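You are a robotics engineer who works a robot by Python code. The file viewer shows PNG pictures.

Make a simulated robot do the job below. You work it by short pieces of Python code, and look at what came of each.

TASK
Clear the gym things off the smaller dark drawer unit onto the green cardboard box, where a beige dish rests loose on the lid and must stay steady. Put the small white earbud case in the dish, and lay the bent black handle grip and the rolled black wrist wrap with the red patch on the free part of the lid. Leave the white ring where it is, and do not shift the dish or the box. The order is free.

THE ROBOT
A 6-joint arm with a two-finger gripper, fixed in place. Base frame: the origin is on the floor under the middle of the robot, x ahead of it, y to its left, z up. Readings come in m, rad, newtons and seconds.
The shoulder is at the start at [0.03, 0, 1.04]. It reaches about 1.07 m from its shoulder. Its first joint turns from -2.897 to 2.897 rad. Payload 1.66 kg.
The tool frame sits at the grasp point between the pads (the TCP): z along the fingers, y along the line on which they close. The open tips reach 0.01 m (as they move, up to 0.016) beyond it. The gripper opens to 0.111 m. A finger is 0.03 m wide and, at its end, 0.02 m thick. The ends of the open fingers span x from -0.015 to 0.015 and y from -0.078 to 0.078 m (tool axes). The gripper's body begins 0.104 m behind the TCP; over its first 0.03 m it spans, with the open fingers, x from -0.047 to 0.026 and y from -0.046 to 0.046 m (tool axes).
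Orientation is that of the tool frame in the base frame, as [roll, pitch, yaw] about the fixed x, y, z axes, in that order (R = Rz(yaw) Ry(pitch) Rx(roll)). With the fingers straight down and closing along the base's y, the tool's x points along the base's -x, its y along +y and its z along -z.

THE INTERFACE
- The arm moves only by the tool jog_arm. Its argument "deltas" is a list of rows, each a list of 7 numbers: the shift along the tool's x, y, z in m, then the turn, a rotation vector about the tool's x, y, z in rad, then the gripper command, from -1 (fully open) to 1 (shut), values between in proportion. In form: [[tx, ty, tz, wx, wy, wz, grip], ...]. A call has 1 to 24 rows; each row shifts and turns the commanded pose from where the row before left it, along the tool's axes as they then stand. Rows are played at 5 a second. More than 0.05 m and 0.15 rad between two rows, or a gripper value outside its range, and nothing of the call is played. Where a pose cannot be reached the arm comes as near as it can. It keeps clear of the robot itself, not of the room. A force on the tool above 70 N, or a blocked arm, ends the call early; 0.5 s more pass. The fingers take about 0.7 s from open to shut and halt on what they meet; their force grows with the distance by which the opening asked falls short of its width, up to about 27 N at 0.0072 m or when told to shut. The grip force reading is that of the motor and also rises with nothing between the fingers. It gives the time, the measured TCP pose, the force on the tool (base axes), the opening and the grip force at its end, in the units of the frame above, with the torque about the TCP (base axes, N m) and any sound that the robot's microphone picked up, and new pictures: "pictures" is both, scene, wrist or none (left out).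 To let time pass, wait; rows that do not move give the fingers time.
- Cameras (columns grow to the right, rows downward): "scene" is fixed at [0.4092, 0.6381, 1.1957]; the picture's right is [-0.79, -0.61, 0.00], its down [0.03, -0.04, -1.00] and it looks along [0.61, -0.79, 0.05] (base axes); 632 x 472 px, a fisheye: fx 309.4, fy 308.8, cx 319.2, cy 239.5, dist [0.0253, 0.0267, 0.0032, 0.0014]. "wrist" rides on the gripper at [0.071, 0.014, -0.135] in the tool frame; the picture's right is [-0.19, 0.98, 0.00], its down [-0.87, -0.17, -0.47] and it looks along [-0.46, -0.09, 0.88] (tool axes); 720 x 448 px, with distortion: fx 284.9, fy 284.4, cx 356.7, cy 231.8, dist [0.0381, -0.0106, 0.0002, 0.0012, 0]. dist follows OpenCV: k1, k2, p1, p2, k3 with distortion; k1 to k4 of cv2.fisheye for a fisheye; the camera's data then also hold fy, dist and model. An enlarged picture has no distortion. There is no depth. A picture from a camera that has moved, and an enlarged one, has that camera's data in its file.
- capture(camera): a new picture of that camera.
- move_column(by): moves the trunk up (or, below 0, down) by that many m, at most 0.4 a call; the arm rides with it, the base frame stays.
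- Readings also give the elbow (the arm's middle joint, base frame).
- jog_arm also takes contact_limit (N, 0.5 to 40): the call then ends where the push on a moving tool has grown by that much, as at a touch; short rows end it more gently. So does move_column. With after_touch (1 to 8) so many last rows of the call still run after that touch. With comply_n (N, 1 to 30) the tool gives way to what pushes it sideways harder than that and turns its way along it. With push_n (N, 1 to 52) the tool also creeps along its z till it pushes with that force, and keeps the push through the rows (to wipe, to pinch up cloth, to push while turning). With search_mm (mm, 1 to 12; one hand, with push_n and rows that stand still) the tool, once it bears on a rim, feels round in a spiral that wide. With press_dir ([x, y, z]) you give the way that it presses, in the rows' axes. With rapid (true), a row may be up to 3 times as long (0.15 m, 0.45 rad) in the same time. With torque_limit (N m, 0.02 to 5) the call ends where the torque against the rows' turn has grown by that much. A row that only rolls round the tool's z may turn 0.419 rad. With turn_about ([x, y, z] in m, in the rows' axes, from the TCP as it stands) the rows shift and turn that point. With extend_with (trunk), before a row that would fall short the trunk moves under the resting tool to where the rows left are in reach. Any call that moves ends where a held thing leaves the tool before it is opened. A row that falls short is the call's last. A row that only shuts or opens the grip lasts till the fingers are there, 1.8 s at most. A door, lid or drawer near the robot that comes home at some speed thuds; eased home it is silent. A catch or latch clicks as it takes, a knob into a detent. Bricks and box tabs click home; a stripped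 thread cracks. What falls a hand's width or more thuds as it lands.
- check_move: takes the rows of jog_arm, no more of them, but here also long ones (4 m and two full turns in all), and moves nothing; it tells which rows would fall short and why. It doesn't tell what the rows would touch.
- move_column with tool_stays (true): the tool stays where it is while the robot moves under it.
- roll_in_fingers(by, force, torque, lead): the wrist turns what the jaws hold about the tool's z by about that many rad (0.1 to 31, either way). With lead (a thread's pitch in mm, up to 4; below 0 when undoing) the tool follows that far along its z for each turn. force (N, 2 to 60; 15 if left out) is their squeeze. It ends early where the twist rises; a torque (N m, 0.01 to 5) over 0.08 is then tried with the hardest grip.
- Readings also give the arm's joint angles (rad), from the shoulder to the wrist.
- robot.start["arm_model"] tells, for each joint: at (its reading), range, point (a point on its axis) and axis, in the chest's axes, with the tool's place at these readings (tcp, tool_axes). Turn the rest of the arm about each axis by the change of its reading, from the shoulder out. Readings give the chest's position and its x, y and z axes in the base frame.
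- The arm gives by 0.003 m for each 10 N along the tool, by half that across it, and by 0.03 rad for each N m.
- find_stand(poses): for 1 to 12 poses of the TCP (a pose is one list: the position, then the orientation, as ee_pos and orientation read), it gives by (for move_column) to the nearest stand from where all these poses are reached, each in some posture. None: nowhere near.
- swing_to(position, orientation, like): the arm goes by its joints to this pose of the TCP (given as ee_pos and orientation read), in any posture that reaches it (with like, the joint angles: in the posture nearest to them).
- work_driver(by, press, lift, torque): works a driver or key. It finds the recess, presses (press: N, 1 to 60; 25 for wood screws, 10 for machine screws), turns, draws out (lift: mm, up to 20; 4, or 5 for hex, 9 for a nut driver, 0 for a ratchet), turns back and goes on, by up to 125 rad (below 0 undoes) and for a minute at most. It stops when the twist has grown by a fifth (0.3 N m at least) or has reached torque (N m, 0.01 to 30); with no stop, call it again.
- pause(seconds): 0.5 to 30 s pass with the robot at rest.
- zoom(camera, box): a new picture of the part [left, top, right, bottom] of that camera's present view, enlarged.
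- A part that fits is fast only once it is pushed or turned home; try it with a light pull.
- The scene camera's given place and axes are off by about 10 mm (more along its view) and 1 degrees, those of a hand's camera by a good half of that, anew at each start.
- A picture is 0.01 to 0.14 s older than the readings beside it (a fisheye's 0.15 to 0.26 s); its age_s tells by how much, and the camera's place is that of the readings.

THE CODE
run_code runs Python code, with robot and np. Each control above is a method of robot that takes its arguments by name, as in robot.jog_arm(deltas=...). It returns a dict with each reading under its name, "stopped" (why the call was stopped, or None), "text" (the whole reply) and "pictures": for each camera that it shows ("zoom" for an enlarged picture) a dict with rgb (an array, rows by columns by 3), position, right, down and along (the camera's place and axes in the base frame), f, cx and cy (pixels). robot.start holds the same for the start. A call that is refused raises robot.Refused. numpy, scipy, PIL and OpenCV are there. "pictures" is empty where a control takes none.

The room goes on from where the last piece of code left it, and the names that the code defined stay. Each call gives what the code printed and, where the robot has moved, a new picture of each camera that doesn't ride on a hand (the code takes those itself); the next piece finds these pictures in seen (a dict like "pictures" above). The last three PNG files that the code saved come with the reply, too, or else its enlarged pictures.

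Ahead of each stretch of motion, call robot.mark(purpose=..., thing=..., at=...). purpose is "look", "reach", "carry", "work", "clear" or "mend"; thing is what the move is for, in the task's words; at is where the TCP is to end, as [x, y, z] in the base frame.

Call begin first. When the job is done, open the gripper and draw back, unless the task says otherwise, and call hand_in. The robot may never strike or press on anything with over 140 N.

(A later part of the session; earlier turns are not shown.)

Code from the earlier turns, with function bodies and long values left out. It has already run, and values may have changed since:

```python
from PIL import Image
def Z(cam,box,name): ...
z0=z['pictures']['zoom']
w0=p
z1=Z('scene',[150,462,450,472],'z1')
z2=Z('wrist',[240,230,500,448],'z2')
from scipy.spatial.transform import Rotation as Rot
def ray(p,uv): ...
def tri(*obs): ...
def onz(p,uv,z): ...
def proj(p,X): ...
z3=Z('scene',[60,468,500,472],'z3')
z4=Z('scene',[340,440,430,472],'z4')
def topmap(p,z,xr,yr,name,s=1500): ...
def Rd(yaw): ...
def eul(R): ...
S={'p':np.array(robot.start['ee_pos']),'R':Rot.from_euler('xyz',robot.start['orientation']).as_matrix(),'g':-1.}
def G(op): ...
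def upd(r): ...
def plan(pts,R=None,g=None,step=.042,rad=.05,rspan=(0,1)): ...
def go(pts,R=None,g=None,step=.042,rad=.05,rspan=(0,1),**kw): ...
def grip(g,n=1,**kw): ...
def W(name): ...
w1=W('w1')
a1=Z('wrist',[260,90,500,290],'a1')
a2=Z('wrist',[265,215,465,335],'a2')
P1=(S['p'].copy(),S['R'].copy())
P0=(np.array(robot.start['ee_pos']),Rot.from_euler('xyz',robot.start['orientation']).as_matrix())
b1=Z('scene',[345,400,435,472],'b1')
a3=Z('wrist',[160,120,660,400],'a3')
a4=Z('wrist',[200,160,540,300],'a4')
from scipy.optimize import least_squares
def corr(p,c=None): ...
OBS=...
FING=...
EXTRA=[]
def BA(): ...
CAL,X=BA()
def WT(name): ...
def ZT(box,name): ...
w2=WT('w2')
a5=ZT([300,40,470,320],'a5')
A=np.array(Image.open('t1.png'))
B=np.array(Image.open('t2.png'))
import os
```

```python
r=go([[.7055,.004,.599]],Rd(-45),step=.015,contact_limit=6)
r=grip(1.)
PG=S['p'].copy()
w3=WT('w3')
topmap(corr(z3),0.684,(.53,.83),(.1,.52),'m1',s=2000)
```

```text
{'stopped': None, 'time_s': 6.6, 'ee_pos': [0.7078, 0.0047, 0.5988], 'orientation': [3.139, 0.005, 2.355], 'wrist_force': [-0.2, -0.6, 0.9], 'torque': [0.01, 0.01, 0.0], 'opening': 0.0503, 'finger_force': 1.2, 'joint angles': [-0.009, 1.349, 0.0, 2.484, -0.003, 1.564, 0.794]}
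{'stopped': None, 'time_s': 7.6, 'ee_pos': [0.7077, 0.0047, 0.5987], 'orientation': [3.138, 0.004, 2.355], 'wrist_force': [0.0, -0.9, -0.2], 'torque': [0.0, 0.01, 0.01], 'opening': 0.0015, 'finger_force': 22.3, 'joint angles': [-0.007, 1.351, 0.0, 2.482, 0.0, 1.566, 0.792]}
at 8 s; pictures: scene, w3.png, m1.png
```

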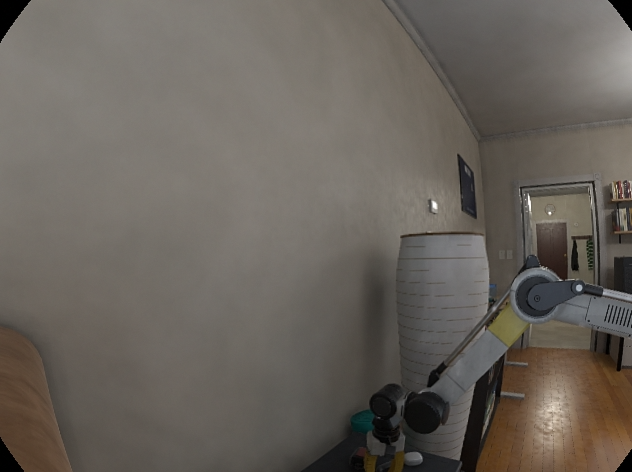

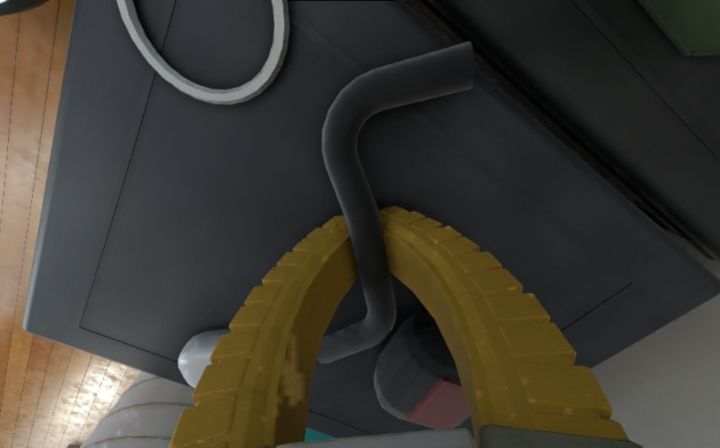

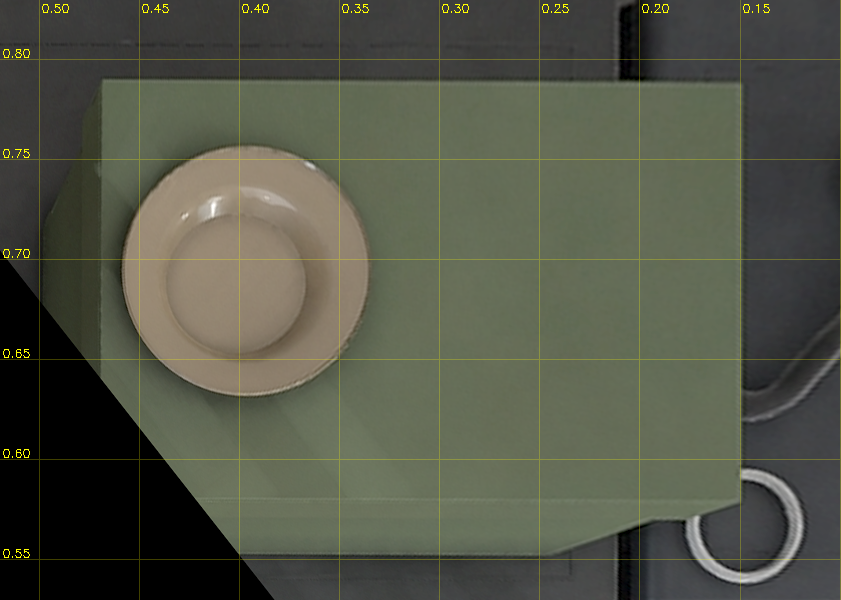

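```python
b3=Z('scene',[355,468,425,472],'b3')
a6=ZT([290,170,460,330],'a6')
topmap(corr(w3),.588,(.62,.78),(-.11,.12),'t2',s=3500)
```

```text
b3 {'position': array([0.4092, 0.6381, 1.1957]), 'right': array([-0.7888, -0.6147,  0.    ]), 'down': array([ 0.0329, -0.0422, -0.9986]), 'along': array([ 0.6138, -0.7876,  0.0535]), 'f': 2179.7, 'cx': -303.0, 'cy': -1682.9, 'age_s': 0.191} (632, 632, 3)
at 8 s; pictures: b3.png, a6.png, t2.png
```

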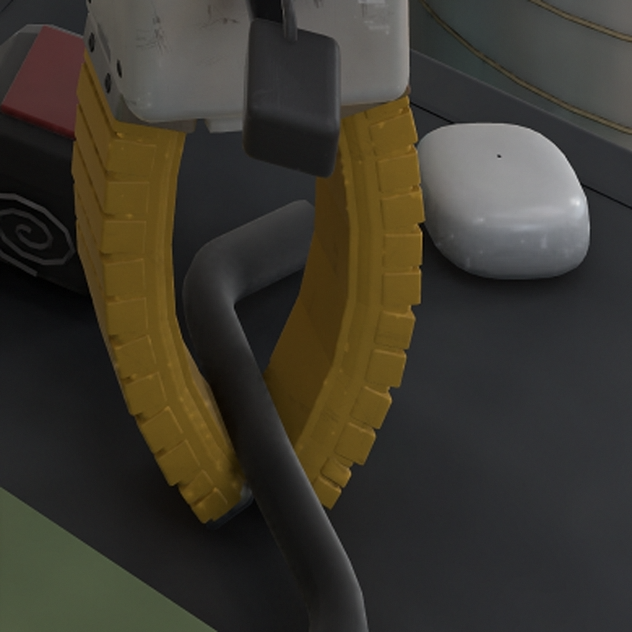

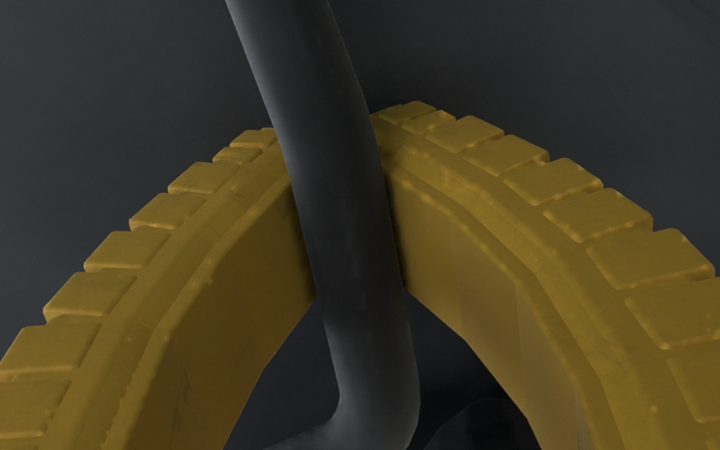

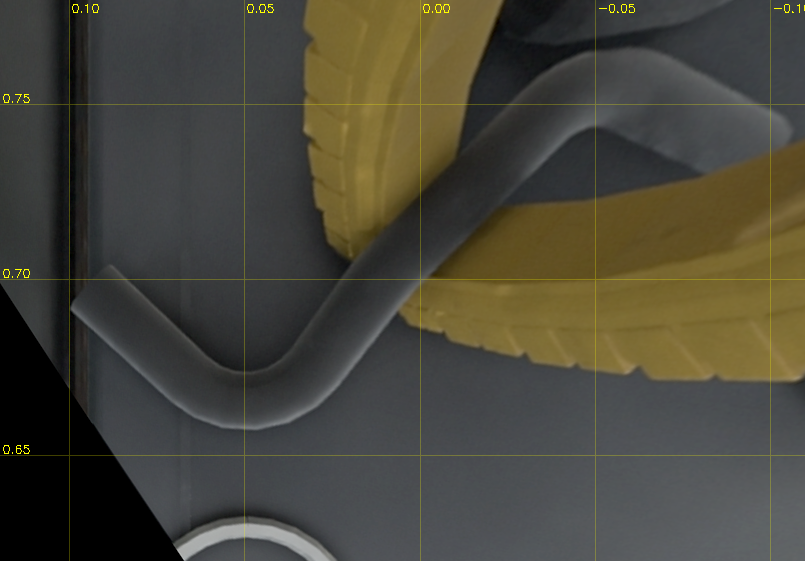

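```python
robot.mark(purpose='carry',thing='bent black handle grip',at=[.65,.245,.705])
r=go([PG+[0,0,.05]],step=.015)
w4=WT('w4')
b4=Z('scene',[345,468,435,472],'b4')
```

```text
{'stopped': None, 'time_s': 9.2, 'ee_pos': [0.7059, 0.0059, 0.6484], 'orientation': [3.138, 0.004, 2.355], 'wrist_force': [0.1, 0.2, -0.2], 'torque': [-0.03, -0.02, -0.03], 'opening': 0.0015, 'finger_force': 22.0, 'joint angles': [-0.007, 1.232, 0.0, 2.443, 0.0, 1.566, 0.792]}
b4 {'position': array([0.4092, 0.6381, 1.1957]), 'right': array([-0.7888, -0.6147,  0.    ]), 'down': array([ 0.0329, -0.0422, -0.9986]), 'along': array([ 0.6138, -0.7876,  0.0535]), 'f': 1692.1, 'cx': -169.5, 'cy': -1240.7, 'age_s': 0.179} (632, 632, 3)
at 9 s; pictures: scene, w4.png, b4.png
```

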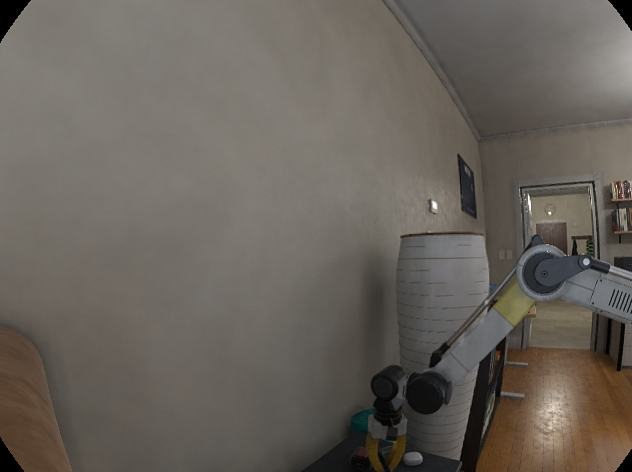

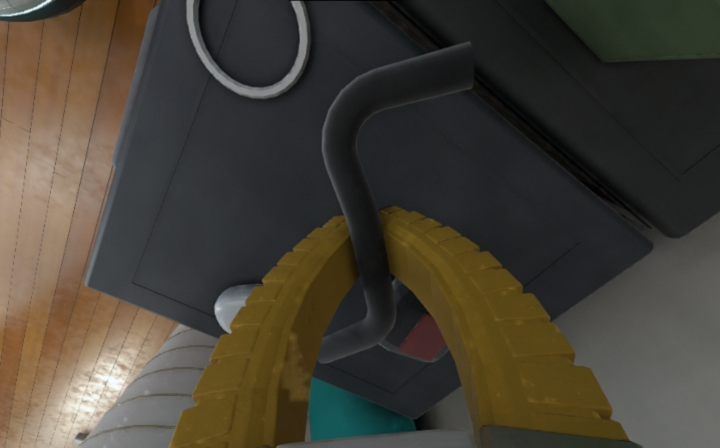

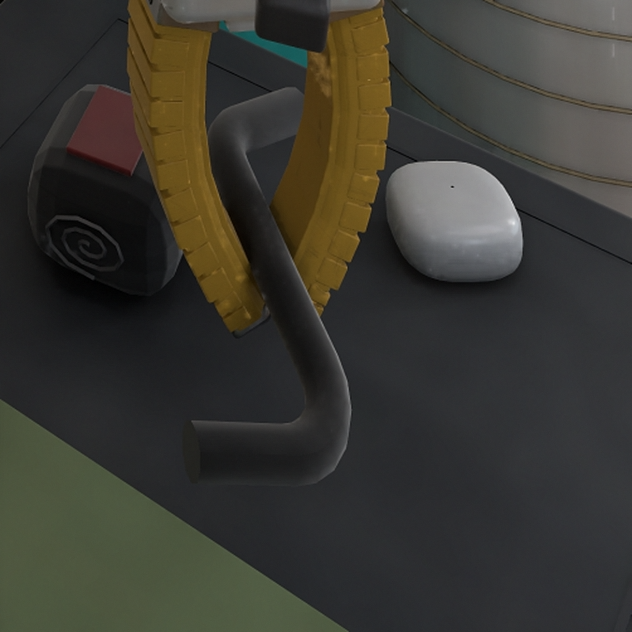

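```python
c4,cb=corr(w4),corr(b4)
pts=[]
for n,a,b in [('end1',(472,65),(192,451)),('bend1',(347,107),(322,446)),('bend2',(378,326),(229,130)),('end2',(320,352),(298,110))]:
    x,e=tri((c4,a),(cb,b));print(n,(x-S['p']).round(4),e);pts.append(x-S['p'])
line=np.array([pts[0],pts[1],[0,0,0],pts[2],pts[3]])[:,:2]
line=np.concatenate([np.linspace(line[i],line[i+1],12) for i in range(4)])
from scipy.optimize import differential_evolution
def r2(a):a=np.radians(a);return np.array([[np.cos(a),-np.sin(a)],[np.sin(a),np.cos(a)]])
def rect(hx,hy):
    c=np.array([[hx,hy],[-hx,hy],[-hx,-hy],[hx,-hy],[hx,hy]]);return np.concatenate([np.linspace(c[i],c[i+1],8) for i in range(4)])
DC=np.array([.686,.403])
def cl(v):
    g=line@r2(v[2]).T+v[:2];wv=rect(.033,.035)@r2(v[5]).T+v[3:5];f=rect(.062,.014)@r2(v[5]).T+v[3:5]
    ed=lambda q:min(q[:,0].min()-.579,.787-q[:,0].max(),q[:,1].min()-.15)
    di=lambda q:np.linalg.norm(q-DC,axis=1).min()-.061
    dd=lambda a,b:np.linalg.norm(a[:,None]-b[None],axis=2).min()
    return np.array([ed(g)-.008,di(g)-.008,ed(wv)-.005,di(wv),dd(g,wv)-.008,dd(g,f)-.008,di(f)])
for sd in range(4):
    o=differential_evolution(lambda v:-cl(v).min(),[(.6,.77),(.18,.33),(-70,70),(.6,.77),(.18,.35),(-30,90)],seed=sd,maxiter=80,popsize=12,polish=False)
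    print(o.x.round(3),cl(o.x).round(3))
```

```text
end1 [-0.0113  0.0856  0.0007] [0.0002, 0.0002]
bend1 [-0.0424  0.0464 -0.0081] [0.001, 0.001]
bend2 [ 0.0296 -0.0335  0.0195] [0.0011, 0.0011]
end2 [ 0.0297 -0.1032 -0.0107] [0.0005, 0.0005]
[ 0.67   0.233 41.499  0.731  0.29   0.296] [0.017 0.071 0.017 0.018 0.017 0.035 0.038]
[  0.673   0.256 -56.355   0.723   0.213  75.94 ] [0.016 0.017 0.017 0.089 0.017 0.03  0.071]
[ 0.67   0.233 41.83   0.728  0.288 -5.069] [0.018 0.071 0.018 0.017 0.017 0.038 0.036]
[ 0.672  0.282 35.01   0.641  0.214 -0.099] [0.024 0.024 0.024 0.094 0.024 0.027 0.114]
at 9 s; pictures: none, as the robot has not moved
```

```python
robot.mark(purpose='carry',thing='bent black handle grip',at=[.674,.281,.702])
r=go([[.706,.006,.77],[.674,.281,.77],[.674,.281,.722]],Rd(-10),step=.036,rspan=(.15,.85))
w5=WT('w5')
b5=Z('scene',[100,468,490,472],'b5')
topmap(corr(w5),0.684,(.53,.83),(.1,.52),'m1',s=2000)
```

```text
{'stopped': None, 'time_s': 12.3, 'ee_pos': [0.6755, 0.2801, 0.7223], 'orientation': [-3.14, -0.002, 2.971], 'wrist_force': [0.2, 0.2, -0.7], 'torque': [-0.01, -0.02, 0.03], 'opening': 0.0015, 'finger_force': 22.1, 'joint angles': [-0.41, 1.141, 0.0, 2.274, -0.002, 1.574, 0.581]}
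b5 {'position': array([0.4092, 0.6381, 1.1957]), 'right': array([-0.7888, -0.6147,  0.    ]), 'down': array([ 0.0329, -0.0422, -0.9986]), 'along': array([ 0.6138, -0.7876,  0.0535]), 'f': 357.7, 'cx': 366.5, 'cy': -37.6, 'age_s': 0.207} (632, 632, 3)
at 12 s; pictures: scene, w5.png, b5.png, m1.png
```

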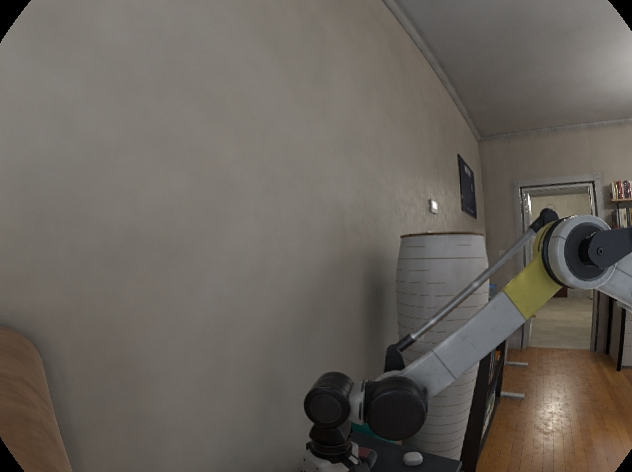

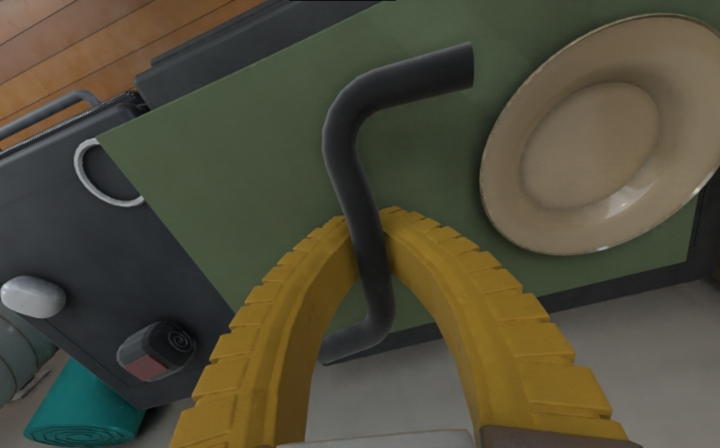

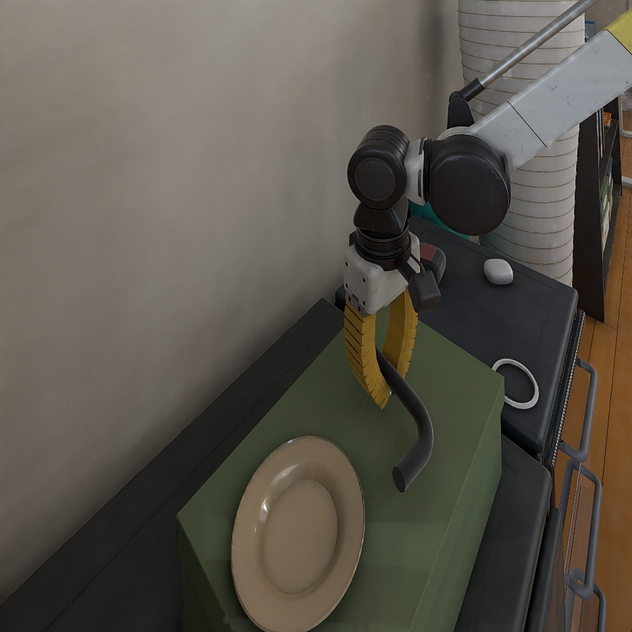

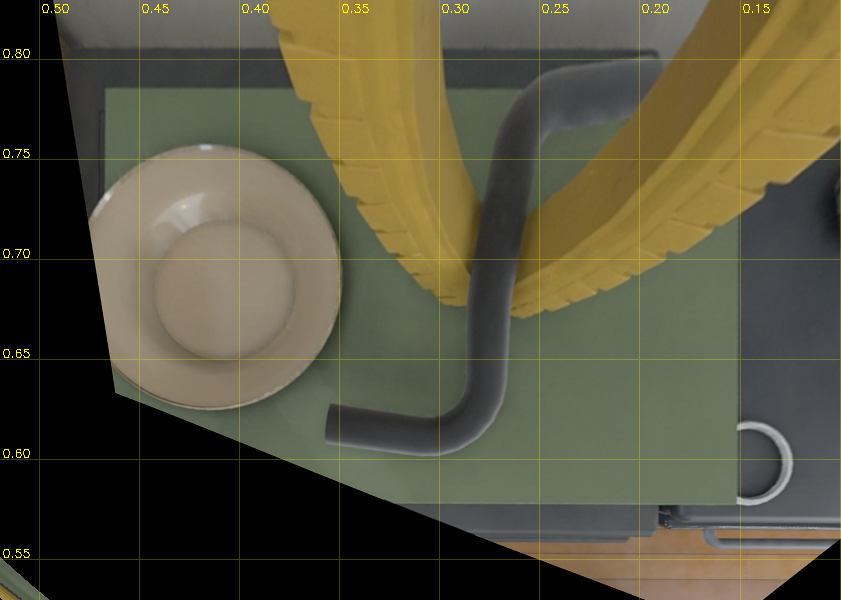

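```python
r=go([[.675,.281,.698]],step=.004,contact_limit=2.5)
w6=WT('w6')
```

```text
{'stopped': None, 'time_s': 14.3, 'ee_pos': [0.6745, 0.2808, 0.6993], 'orientation': [-3.138, -0.002, 2.971], 'wrist_force': [0.1, 0.2, 0.4], 'torque': [0.03, -0.03, 0.03], 'opening': 0.0015, 'finger_force': 21.6, 'joint angles': [-0.41, 1.189, 0.0, 2.304, -0.002, 1.574, 0.583]}
at 14 s; pictures: scene, w6.png
```

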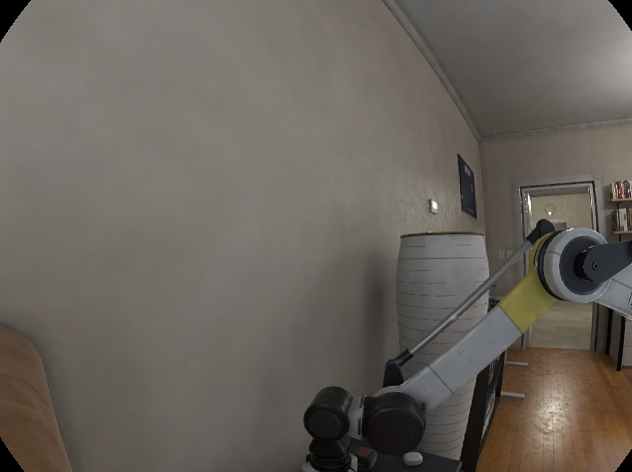

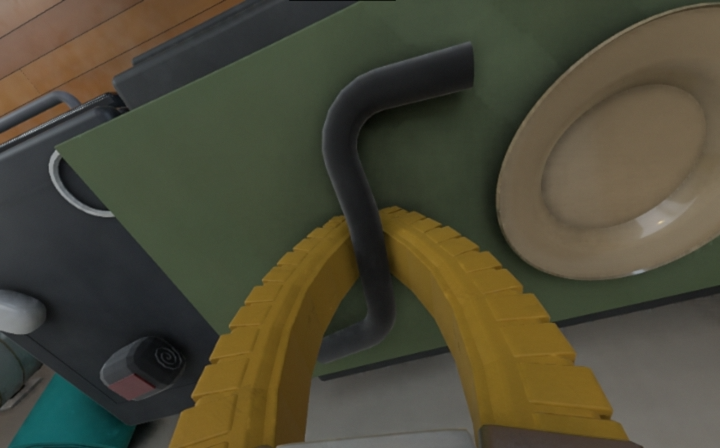

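```python
robot.mark(purpose='clear',thing='bent black handle grip',at=[.675,.281,.76])
r=robot.jog_arm(deltas=[[0,0,0,0,0,0,G(o)] for o in (.012,.04)]);S['g']=G(.04);upd(r)
w7=WT('w7')
b6=Z('scene',[220,468,460,472],'b6')
topmap(corr(a1),.603,(.62,.88),(-.2,.02),'t2',s=3000)
```

```text
{'stopped': None, 'time_s': 15.9, 'ee_pos': [0.6751, 0.2795, 0.7006], 'orientation': [-3.14, 0.0, 2.971], 'wrist_force': [-0.2, -1.0, 9.5], 'torque': [-0.02, 0.0, -0.02], 'opening': 0.0397, 'finger_force': 0.1, 'joint angles': [-0.41, 1.183, 0.0, 2.302, -0.002, 1.573, 0.583]}
b6 {'position': array([0.4092, 0.6381, 1.1957]), 'right': array([-0.7888, -0.6147,  0.    ]), 'down': array([ 0.0329, -0.0422, -0.9986]), 'along': array([ 0.6138, -0.7876,  0.0535]), 'f': 638.4, 'cx': 255.4, 'cy': -278.5, 'age_s': 0.186} (632, 632, 3)
at 16 s; pictures: scene, w7.png, b6.png, t2.png
```

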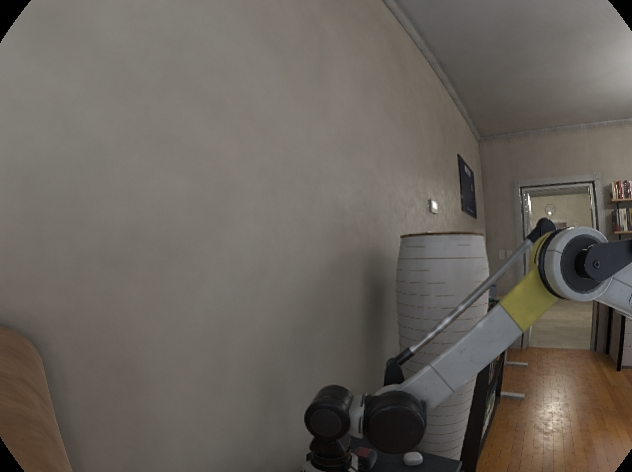

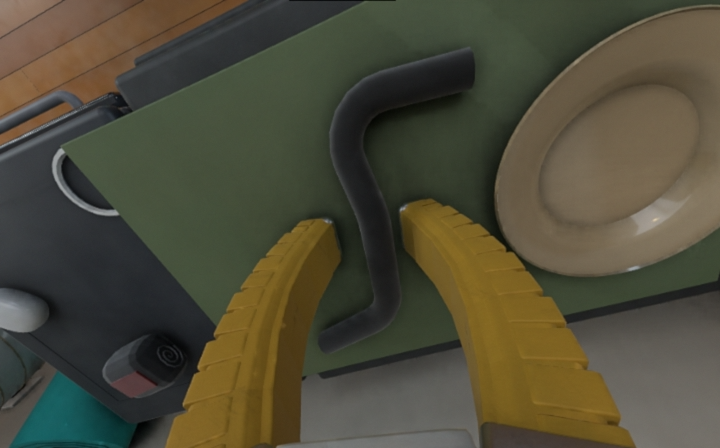

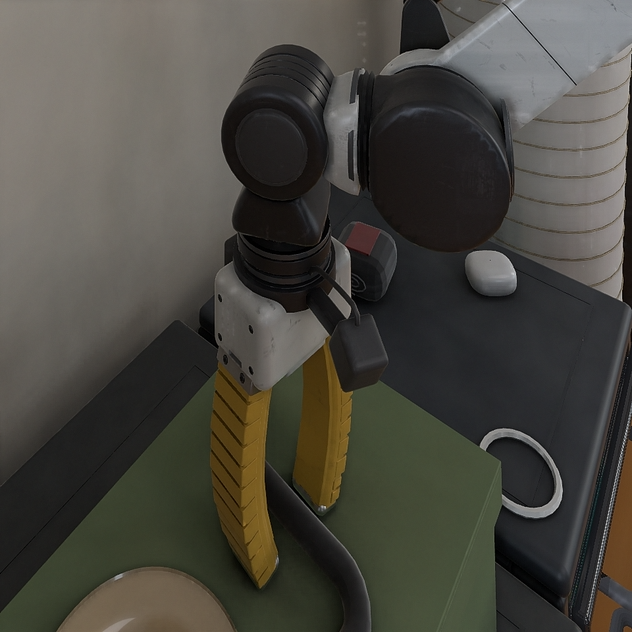

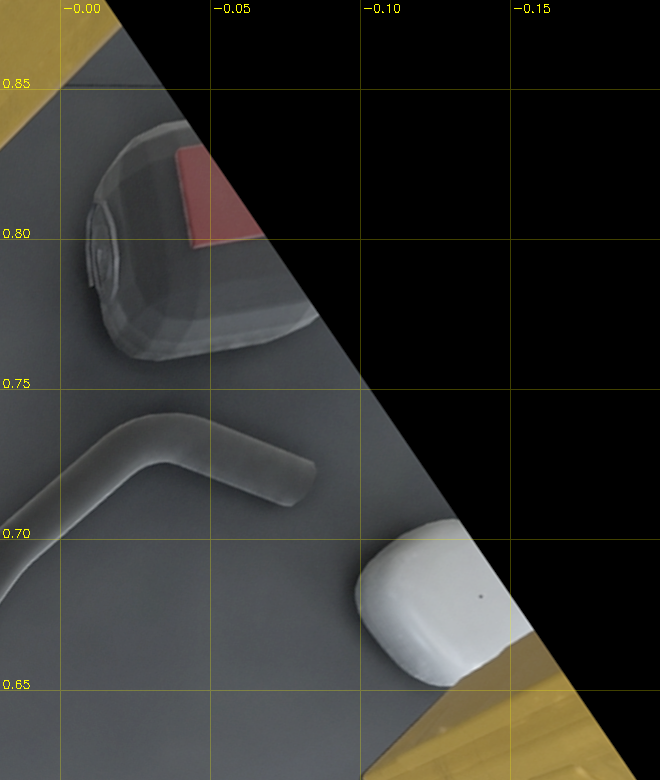

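```python
print(robot.find_stand(poses=[[.803,-.051,.598]+eul(Rd(-78.5))])['text'])
rows=plan([[.675,.28,.775],[.80,-.045,.76],[.802,-.05,.68]],Rd(-78.5),step=.042,rad=.04,rspan=(.14,.85))
zs=np.cumsum([np.linalg.norm(x[:3]) for x in rows])
for x,d in zip(rows,zs):
    if d>.09:x[6]=-1.
print(len(rows),robot.check_move(deltas=rows)['text'])
robot.mark(purpose='reach',thing='rolled black wrist wrap',at=[.802,-.05,.603])
r=robot.jog_arm(deltas=rows);S['g']=-1.;upd(r)
w8=WT('w8')
b7=Z('scene',[100,468,490,472],'b7')
topmap(corr(b7),0.684,(.53,.83),(.1,.52),'m1',s=2000)
topmap(corr(w8),.603,(.62,.88),(-.2,.05),'t2',s=3000)
os.remove('b7.png')
```

```text
by: None
15 every row is in reach
{'stopped': None, 'time_s': 19.4, 'ee_pos': [0.8001, -0.0486, 0.6765], 'orientation': [-3.136, 0.004, 1.772], 'wrist_force': [0.3, 0.3, 0.6], 'torque': [-0.04, -0.03, 0.01], 'opening': 0.1106, 'finger_force': 0.0, 'joint angles': [0.061, 1.424, 0.0, 2.079, -0.005, 1.576, 1.309]}
b7 {'position': array([0.4092, 0.6381, 1.1957]), 'right': array([-0.7888, -0.6147,  0.    ]), 'down': array([ 0.0329, -0.0422, -0.9986]), 'along': array([ 0.6138, -0.7876,  0.0535]), 'f': 357.7, 'cx': 366.5, 'cy': -37.6, 'age_s': 0.181} (632, 632, 3)
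at 19 s; pictures: scene, w8.png, m1.png, t2.png
```

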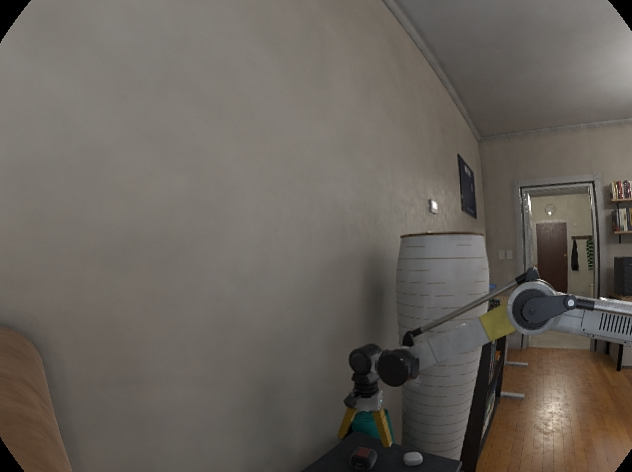

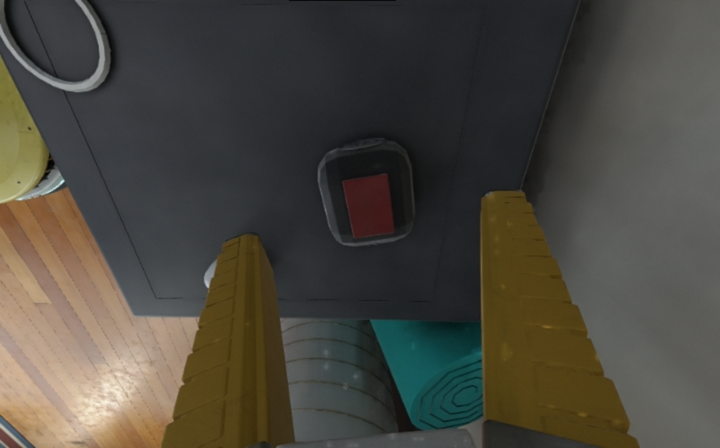

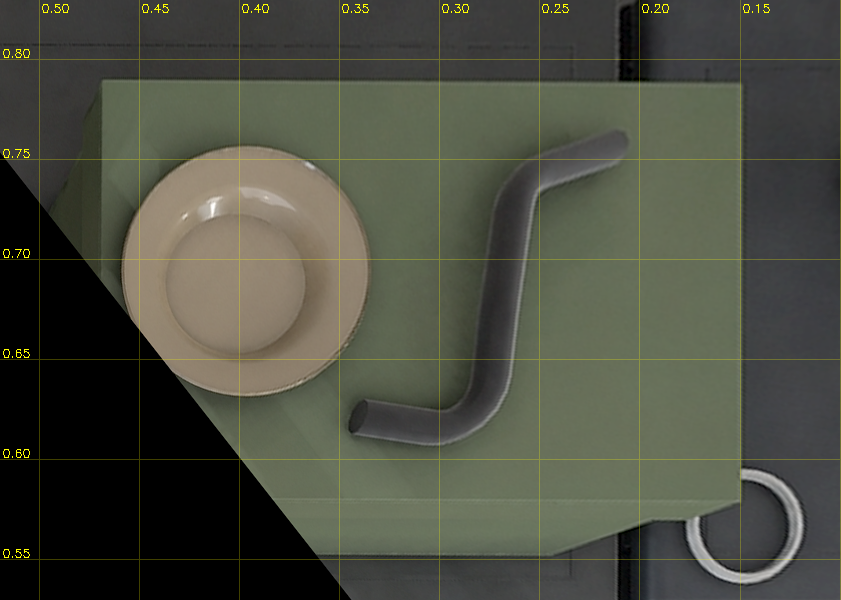

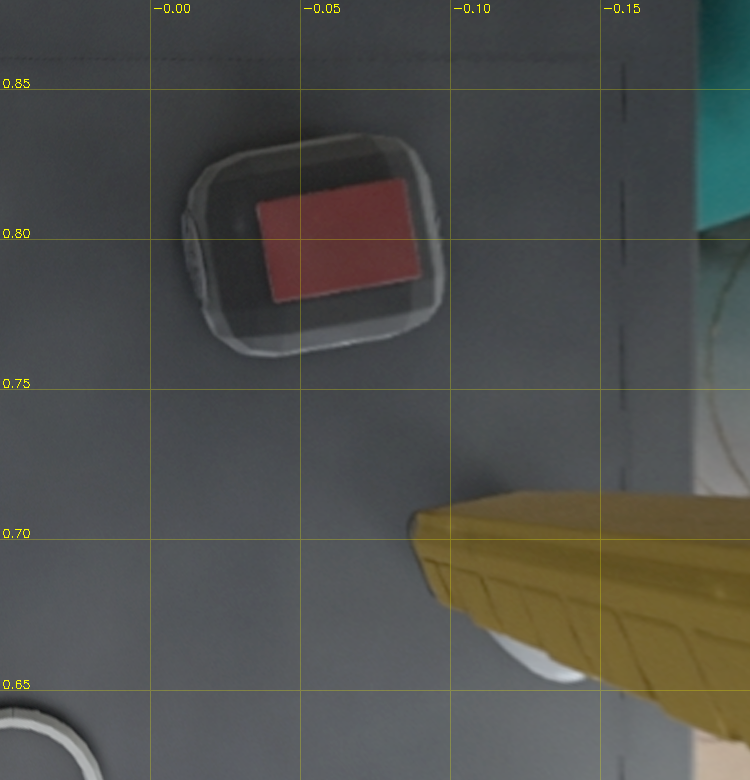

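```python
print(r['text'])
def Rl(yaw,lean): # fingers lean toward tool +y
    R=Rd(yaw);return R@Rot.from_rotvec([-np.radians(lean),0,0]).as_matrix()
print(Rl(-79,10)[:,2])
for zt in (.602,.606):
  for lean in (0,2,4,6,8,10,12,15):
    print(zt,lean,robot.find_stand(poses=[[.798,-.052,zt]+eul(Rl(-79,lean))])['text'],'|',robot.check_move(deltas=plan([[.798,-.052,zt]],Rl(-79,lean)))['text'])
```

```text
time_s: 19.4
ee_pos: [0.8001, -0.0486, 0.6765]
orientation: [-3.136, 0.004, 1.772]
wrist_force: [0.3, 0.3, 0.6]
torque: [-0.04, -0.03, 0.01]
opening: 0.1106
finger_force: 0.0
joint angles: [0.061, 1.424, 0.0, 2.079, -0.005, 1.576, 1.309]
elbow: [0.3998, -0.0239, 1.0962]
joints allow a turn about the tool's z of: [1.571, -4.189]
trunk travel left (down, up): [-0.037, 0.553]
chest position: [-0.0007, -0.0003, 1.0394]
chest axes: [[1.0, 0.0, 0.0002], [0.0, 1.0, -0.0001], [-0.0002, 0.0001, 1.0]]
[ 0.17045777  0.03313363 -0.98480775]
0.602 0 by: None | would fall short: row 1, 2 (row 1: joint 2 at its end (1 is at the shoulder); short by 0.014 m and 0.0 rad; no clear posture reaches the last pose from here; it does with the tool turned by [0.052, -0.262, 0.0] rad about the base axes; with extend_with the robot looks for a place from which the rows are in reach)
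0.602 2 by: None | would fall short: row 1, 2 (row 1: joint 2 at its end (1 is at the shoulder); short by 0.011 m and 0.0 rad; no clear posture reaches the last pose from here; it does with the tool turned by [0.052, -0.262, 0.0] rad about the base axes; with extend_with the robot looks for a place from which the rows are in reach)
0.602 4 by: None | would fall short: row 2 (row 2: joint 2 at its end (1 is at the shoulder); short by 0.038 m and 0.035 rad; no clear posture reaches the last pose from here; it does with the tool turned by [0.052, -0.262, 0.0] rad about the base axes; with extend_with the robot looks for a place from which the rows are in reach)
0.602 6 by: None | would fall short: row 2 (row 2: joint 2 at its end (1 is at the shoulder); short by 0.026 m and 0.035 rad; no clear posture reaches the last pose from here; it does with the tool turned by [0.209, -0.14, 0.017] rad about the base axes; with extend_with the robot looks for a place from which the rows are in reach)
0.602 8 by: None | would fall short: row 2 (row 2: joint 2 at its end (1 is at the shoulder); short by 0.012 m and 0.017 rad; no clear posture reaches the last pose from here; it does with the tool turned by [0.209, -0.14, 0.017] rad about the base axes; with extend_with the robot looks for a place from which the rows are in reach)
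0.602 10 by: 0.0 | every row is in reach
0.602 12 by: 0.0 | every row is in reach
0.602 15 by: 0.0 | every row is in reach
0.606 0 by: None | would fall short: row 1, 2 (row 1: joint 2 at its end (1 is at the shoulder); short by 0.013 m and 0.0 rad; no clear posture reaches the last pose from here; it does with the tool turned by [0.052, -0.262, 0.0] rad about the base axes; with extend_with the robot looks for a place from which the rows are in reach)
0.606 2 by: None | would fall short: row 1, 2 (row 1: joint 2 at its end (1 is at the shoulder); short by 0.008 m and 0.0 rad; no clear posture reaches the last pose from here; it does with the tool turned by [0.052, -0.262, 0.0] rad about the base axes; with extend_with the robot looks for a place from which the rows are in reach)
0.606 4 by: None | would fall short: row 2 (row 2: joint 2 at its end (1 is at the shoulder); short by 0.034 m and 0.035 rad; no clear posture reaches the last pose from here; it does with the tool turned by [0.209, -0.14, 0.017] rad about the base axes; with extend_with the robot looks for a place from which the rows are in reach)
0.606 6 by: None | would fall short: row 2 (row 2: joint 2 at its end (1 is at the shoulder); short by 0.021 m and 0.035 rad; no clear posture reaches the last pose from here; it does with the tool turned by [0.209, -0.14, 0.017] rad about the base axes; with extend_with the robot looks for a place from which the rows are in reach)
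0.606 8 by: None | every row is in reach
0.606 10 by: 0.0 | every row is in reach
0.606 12 by: 0.0 | every row is in reach
0.606 15 by: 0.0 | every row is in reach
at 19 s; pictures: scene
```

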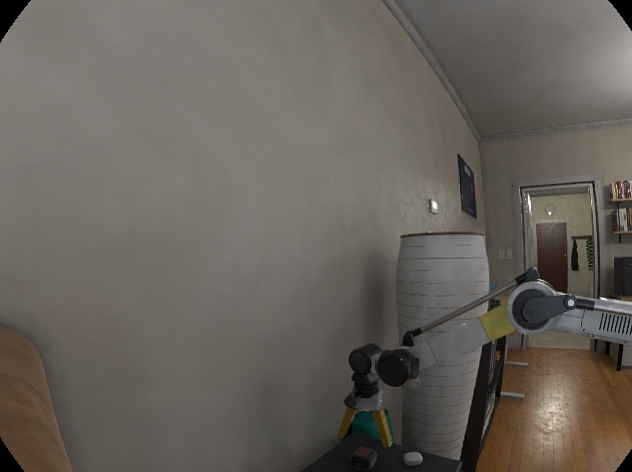

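```python
RW=Rl(-80.5,10)
T=[.798,-.053,.606]
rows=plan([T],RW,step=.016,rspan=(0,.6))
c=robot.check_move(deltas=rows)['text'];print(len(rows),c)
if c.startswith('every'):
    robot.mark(purpose='reach',thing='rolled black wrist wrap',at=T)
    r=go([T],RW,step=.016,rspan=(0,.6))
    print(r['chest position'])
    w9=WT('w9');b8=Z('scene',[325,468,420,472],'b8')
```

```text
7 every row is in reach
{'stopped': None, 'time_s': 21.0, 'ee_pos': [0.7979, -0.0513, 0.6044], 'orientation': [2.966, -0.003, 1.734], 'wrist_force': [-0.3, -0.4, 0.5], 'torque': [-0.03, -0.01, -0.02], 'opening': 0.1106, 'finger_force': 0.0, 'joint angles': [0.084, 1.45, 0.0, 2.311, 0.047, 1.401, 1.319]}
[0.0006, 0.0019, 1.0404]
b8 {'position': array([0.4092, 0.6381, 1.1957]), 'right': array([-0.7888, -0.6147,  0.    ]), 'down': array([ 0.0329, -0.0422, -0.9986]), 'along': array([ 0.6138, -0.7876,  0.0535]), 'f': 1641.0, 'cx': -36.8, 'cy': -1182.8, 'age_s': 0.204} (632, 632, 3)
at 21 s; pictures: scene, w9.png, b8.png
```

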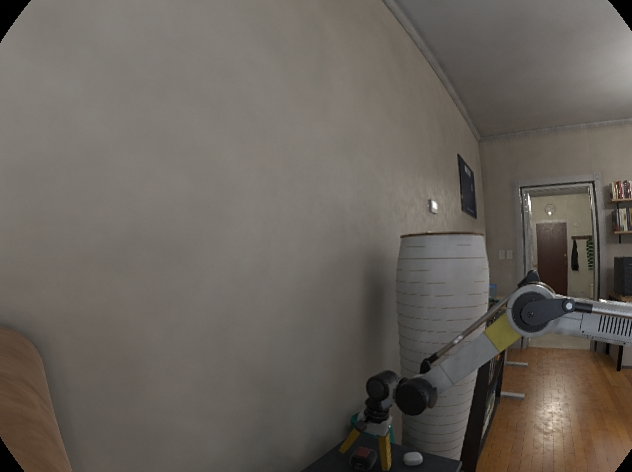

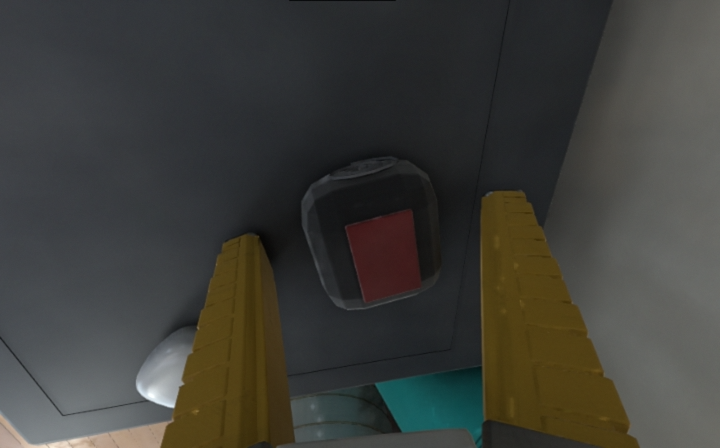

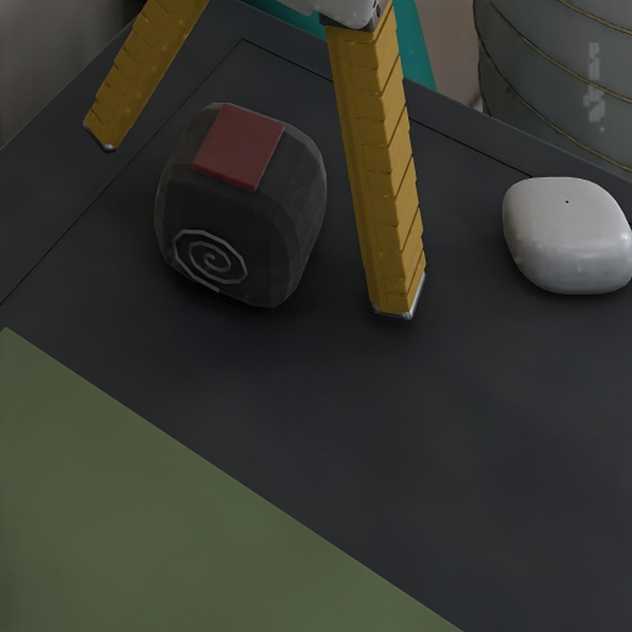

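```python
r=grip(1.)
PW=S['p'].copy()
w10=WT('w10');b9=Z('scene',[325,468,420,472],'b9')
```

```text
{'stopped': None, 'time_s': 24.2, 'ee_pos': [0.7978, -0.051, 0.604], 'orientation': [2.966, -0.003, 1.734], 'wrist_force': [-0.3, -0.4, 0.1], 'torque': [0.02, -0.03, -0.01], 'opening': 0.0221, 'finger_force': 21.4, 'joint angles': [0.084, 1.45, 0.0, 2.311, 0.047, 1.401, 1.321]}
b9 {'position': array([0.4092, 0.6381, 1.1957]), 'right': array([-0.7888, -0.6147,  0.    ]), 'down': array([ 0.0329, -0.0422, -0.9986]), 'along': array([ 0.6138, -0.7876,  0.0535]), 'f': 1641.0, 'cx': -36.8, 'cy': -1182.8, 'age_s': 0.178} (632, 632, 3)
at 24 s; pictures: scene, w10.png, b9.png
```

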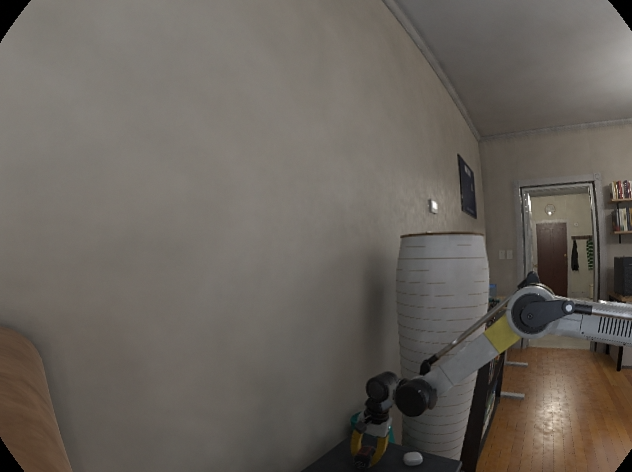

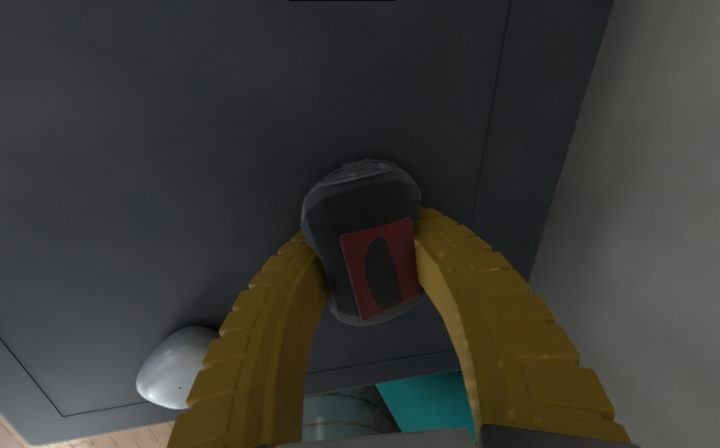

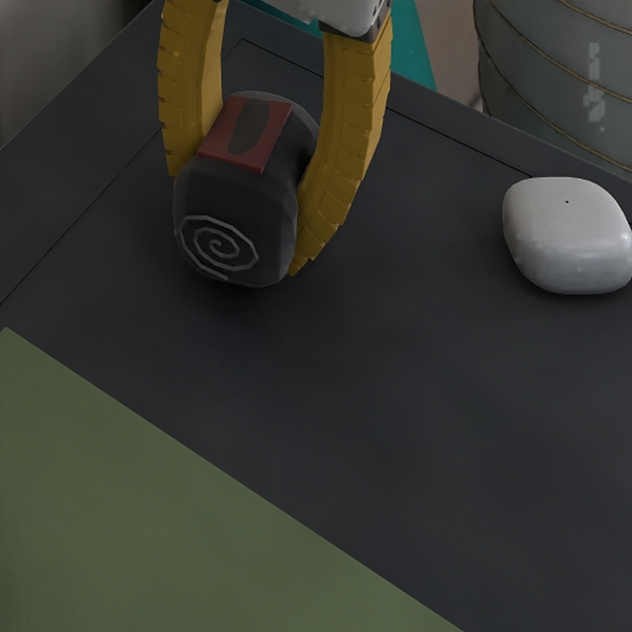

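```python
RW2=Rl(-91,10)
path=[[.792,-.051,.77],[.645,.21,.77],[.645,.21,.728]]
rows=plan(path,RW2,step=.038,rad=.06,rspan=(.2,.85))
c=robot.check_move(deltas=rows)['text'];print(len(rows),c)
if c.startswith('every'):
    robot.mark(purpose='carry',thing='rolled black wrist wrap',at=[.645,.21,.709])
    r=go(path,RW2,step=.038,rad=.06,rspan=(.2,.85))
    w11=WT('w11');b10=Z('scene',[220,468,460,472],'b10')
    topmap(corr(w11),0.688,(.53,.83),(.1,.4),'m1',s=2000)
```

```text
15 every row is in reach
{'stopped': None, 'time_s': 27.6, 'ee_pos': [0.6472, 0.2073, 0.731], 'orientation': [2.967, -0.008, 1.553], 'wrist_force': [0.2, -0.1, -0.4], 'torque': [-0.02, 0.01, -0.01], 'opening': 0.0217, 'finger_force': 21.6, 'joint angles': [-0.347, 0.955, 0.0, 2.512, -0.054, 1.405, 1.941]}
b10 {'position': array([0.4092, 0.6381, 1.1957]), 'right': array([-0.7888, -0.6147,  0.    ]), 'down': array([ 0.0329, -0.0422, -0.9986]), 'along': array([ 0.6138, -0.7876,  0.0535]), 'f': 638.4, 'cx': 255.4, 'cy': -278.5, 'age_s': 0.193} (632, 632, 3)
at 28 s; pictures: scene, w11.png, b10.png, m1.png
```

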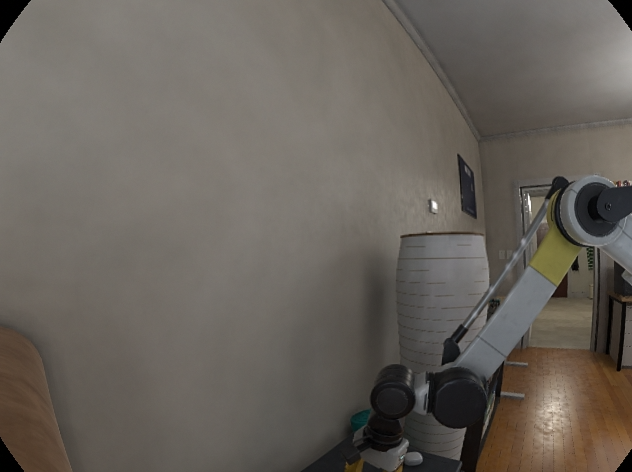

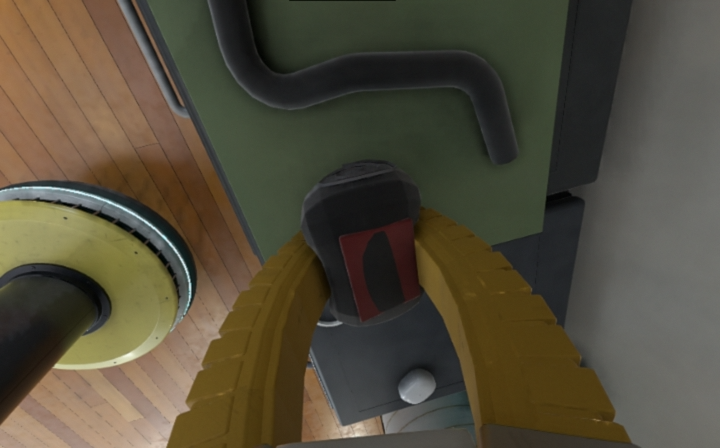

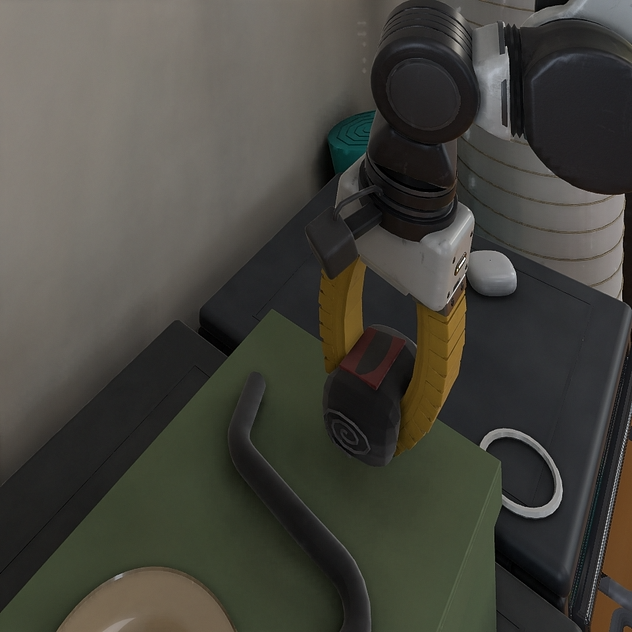

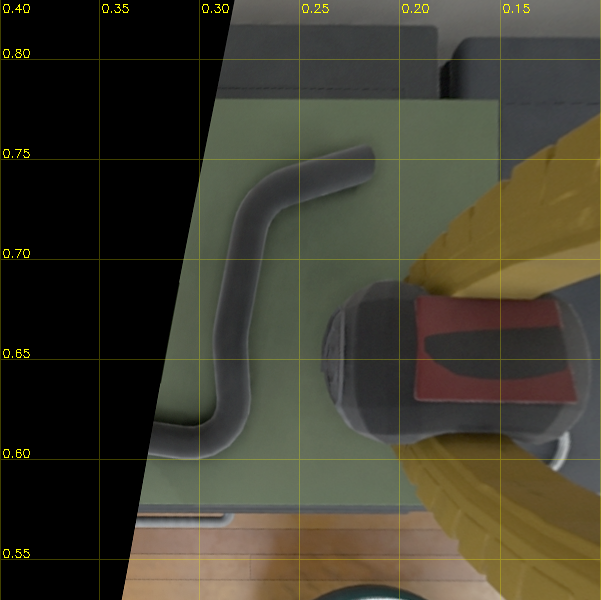

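```python
r=go([[.647,.214,.708]],step=.005,contact_limit=3)
robot.mark(purpose='clear',thing='rolled black wrist wrap',at=[.64,.214,.78])
r=robot.jog_arm(deltas=[[0,0,0,0,0,0,G(o)] for o in (.05,.09)]);S['g']=G(.09);upd(r)
w12=WT('w12');b11=Z('scene',[220,468,460,472],'b11')
topmap(corr(a3),.595,(.62,.74),(-.2,-.07),'t2',s=4000)
```

```text
{'stopped': None, 'time_s': 29.5, 'ee_pos': [0.6444, 0.2151, 0.7085], 'orientation': [2.967, -0.006, 1.553], 'wrist_force': [-0.5, -0.2, 0.8], 'torque': [0.02, 0.0, 0.06], 'opening': 0.0217, 'finger_force': 21.6, 'joint angles': [-0.36, 1.005, 0.0, 2.546, -0.058, 1.407, 1.953]}
{'stopped': None, 'time_s': 30.9, 'ee_pos': [0.6447, 0.2153, 0.71], 'orientation': [2.972, 0.0, 1.552], 'wrist_force': [3.2, -1.4, 5.1], 'torque': [-0.06, 0.24, 0.06], 'opening': 0.0896, 'finger_force': 0.1, 'joint angles': [-0.36, 1.005, 0.0, 2.539, -0.063, 1.414, 1.955]}
b11 {'position': array([0.4092, 0.6381, 1.1957]), 'right': array([-0.7888, -0.6147,  0.    ]), 'down': array([ 0.0329, -0.0422, -0.9986]), 'along': array([ 0.6138, -0.7876,  0.0535]), 'f': 638.4, 'cx': 255.4, 'cy': -278.5, 'age_s': 0.188} (632, 632, 3)
at 31 s; pictures: scene, w12.png, b11.png, t2.png
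```

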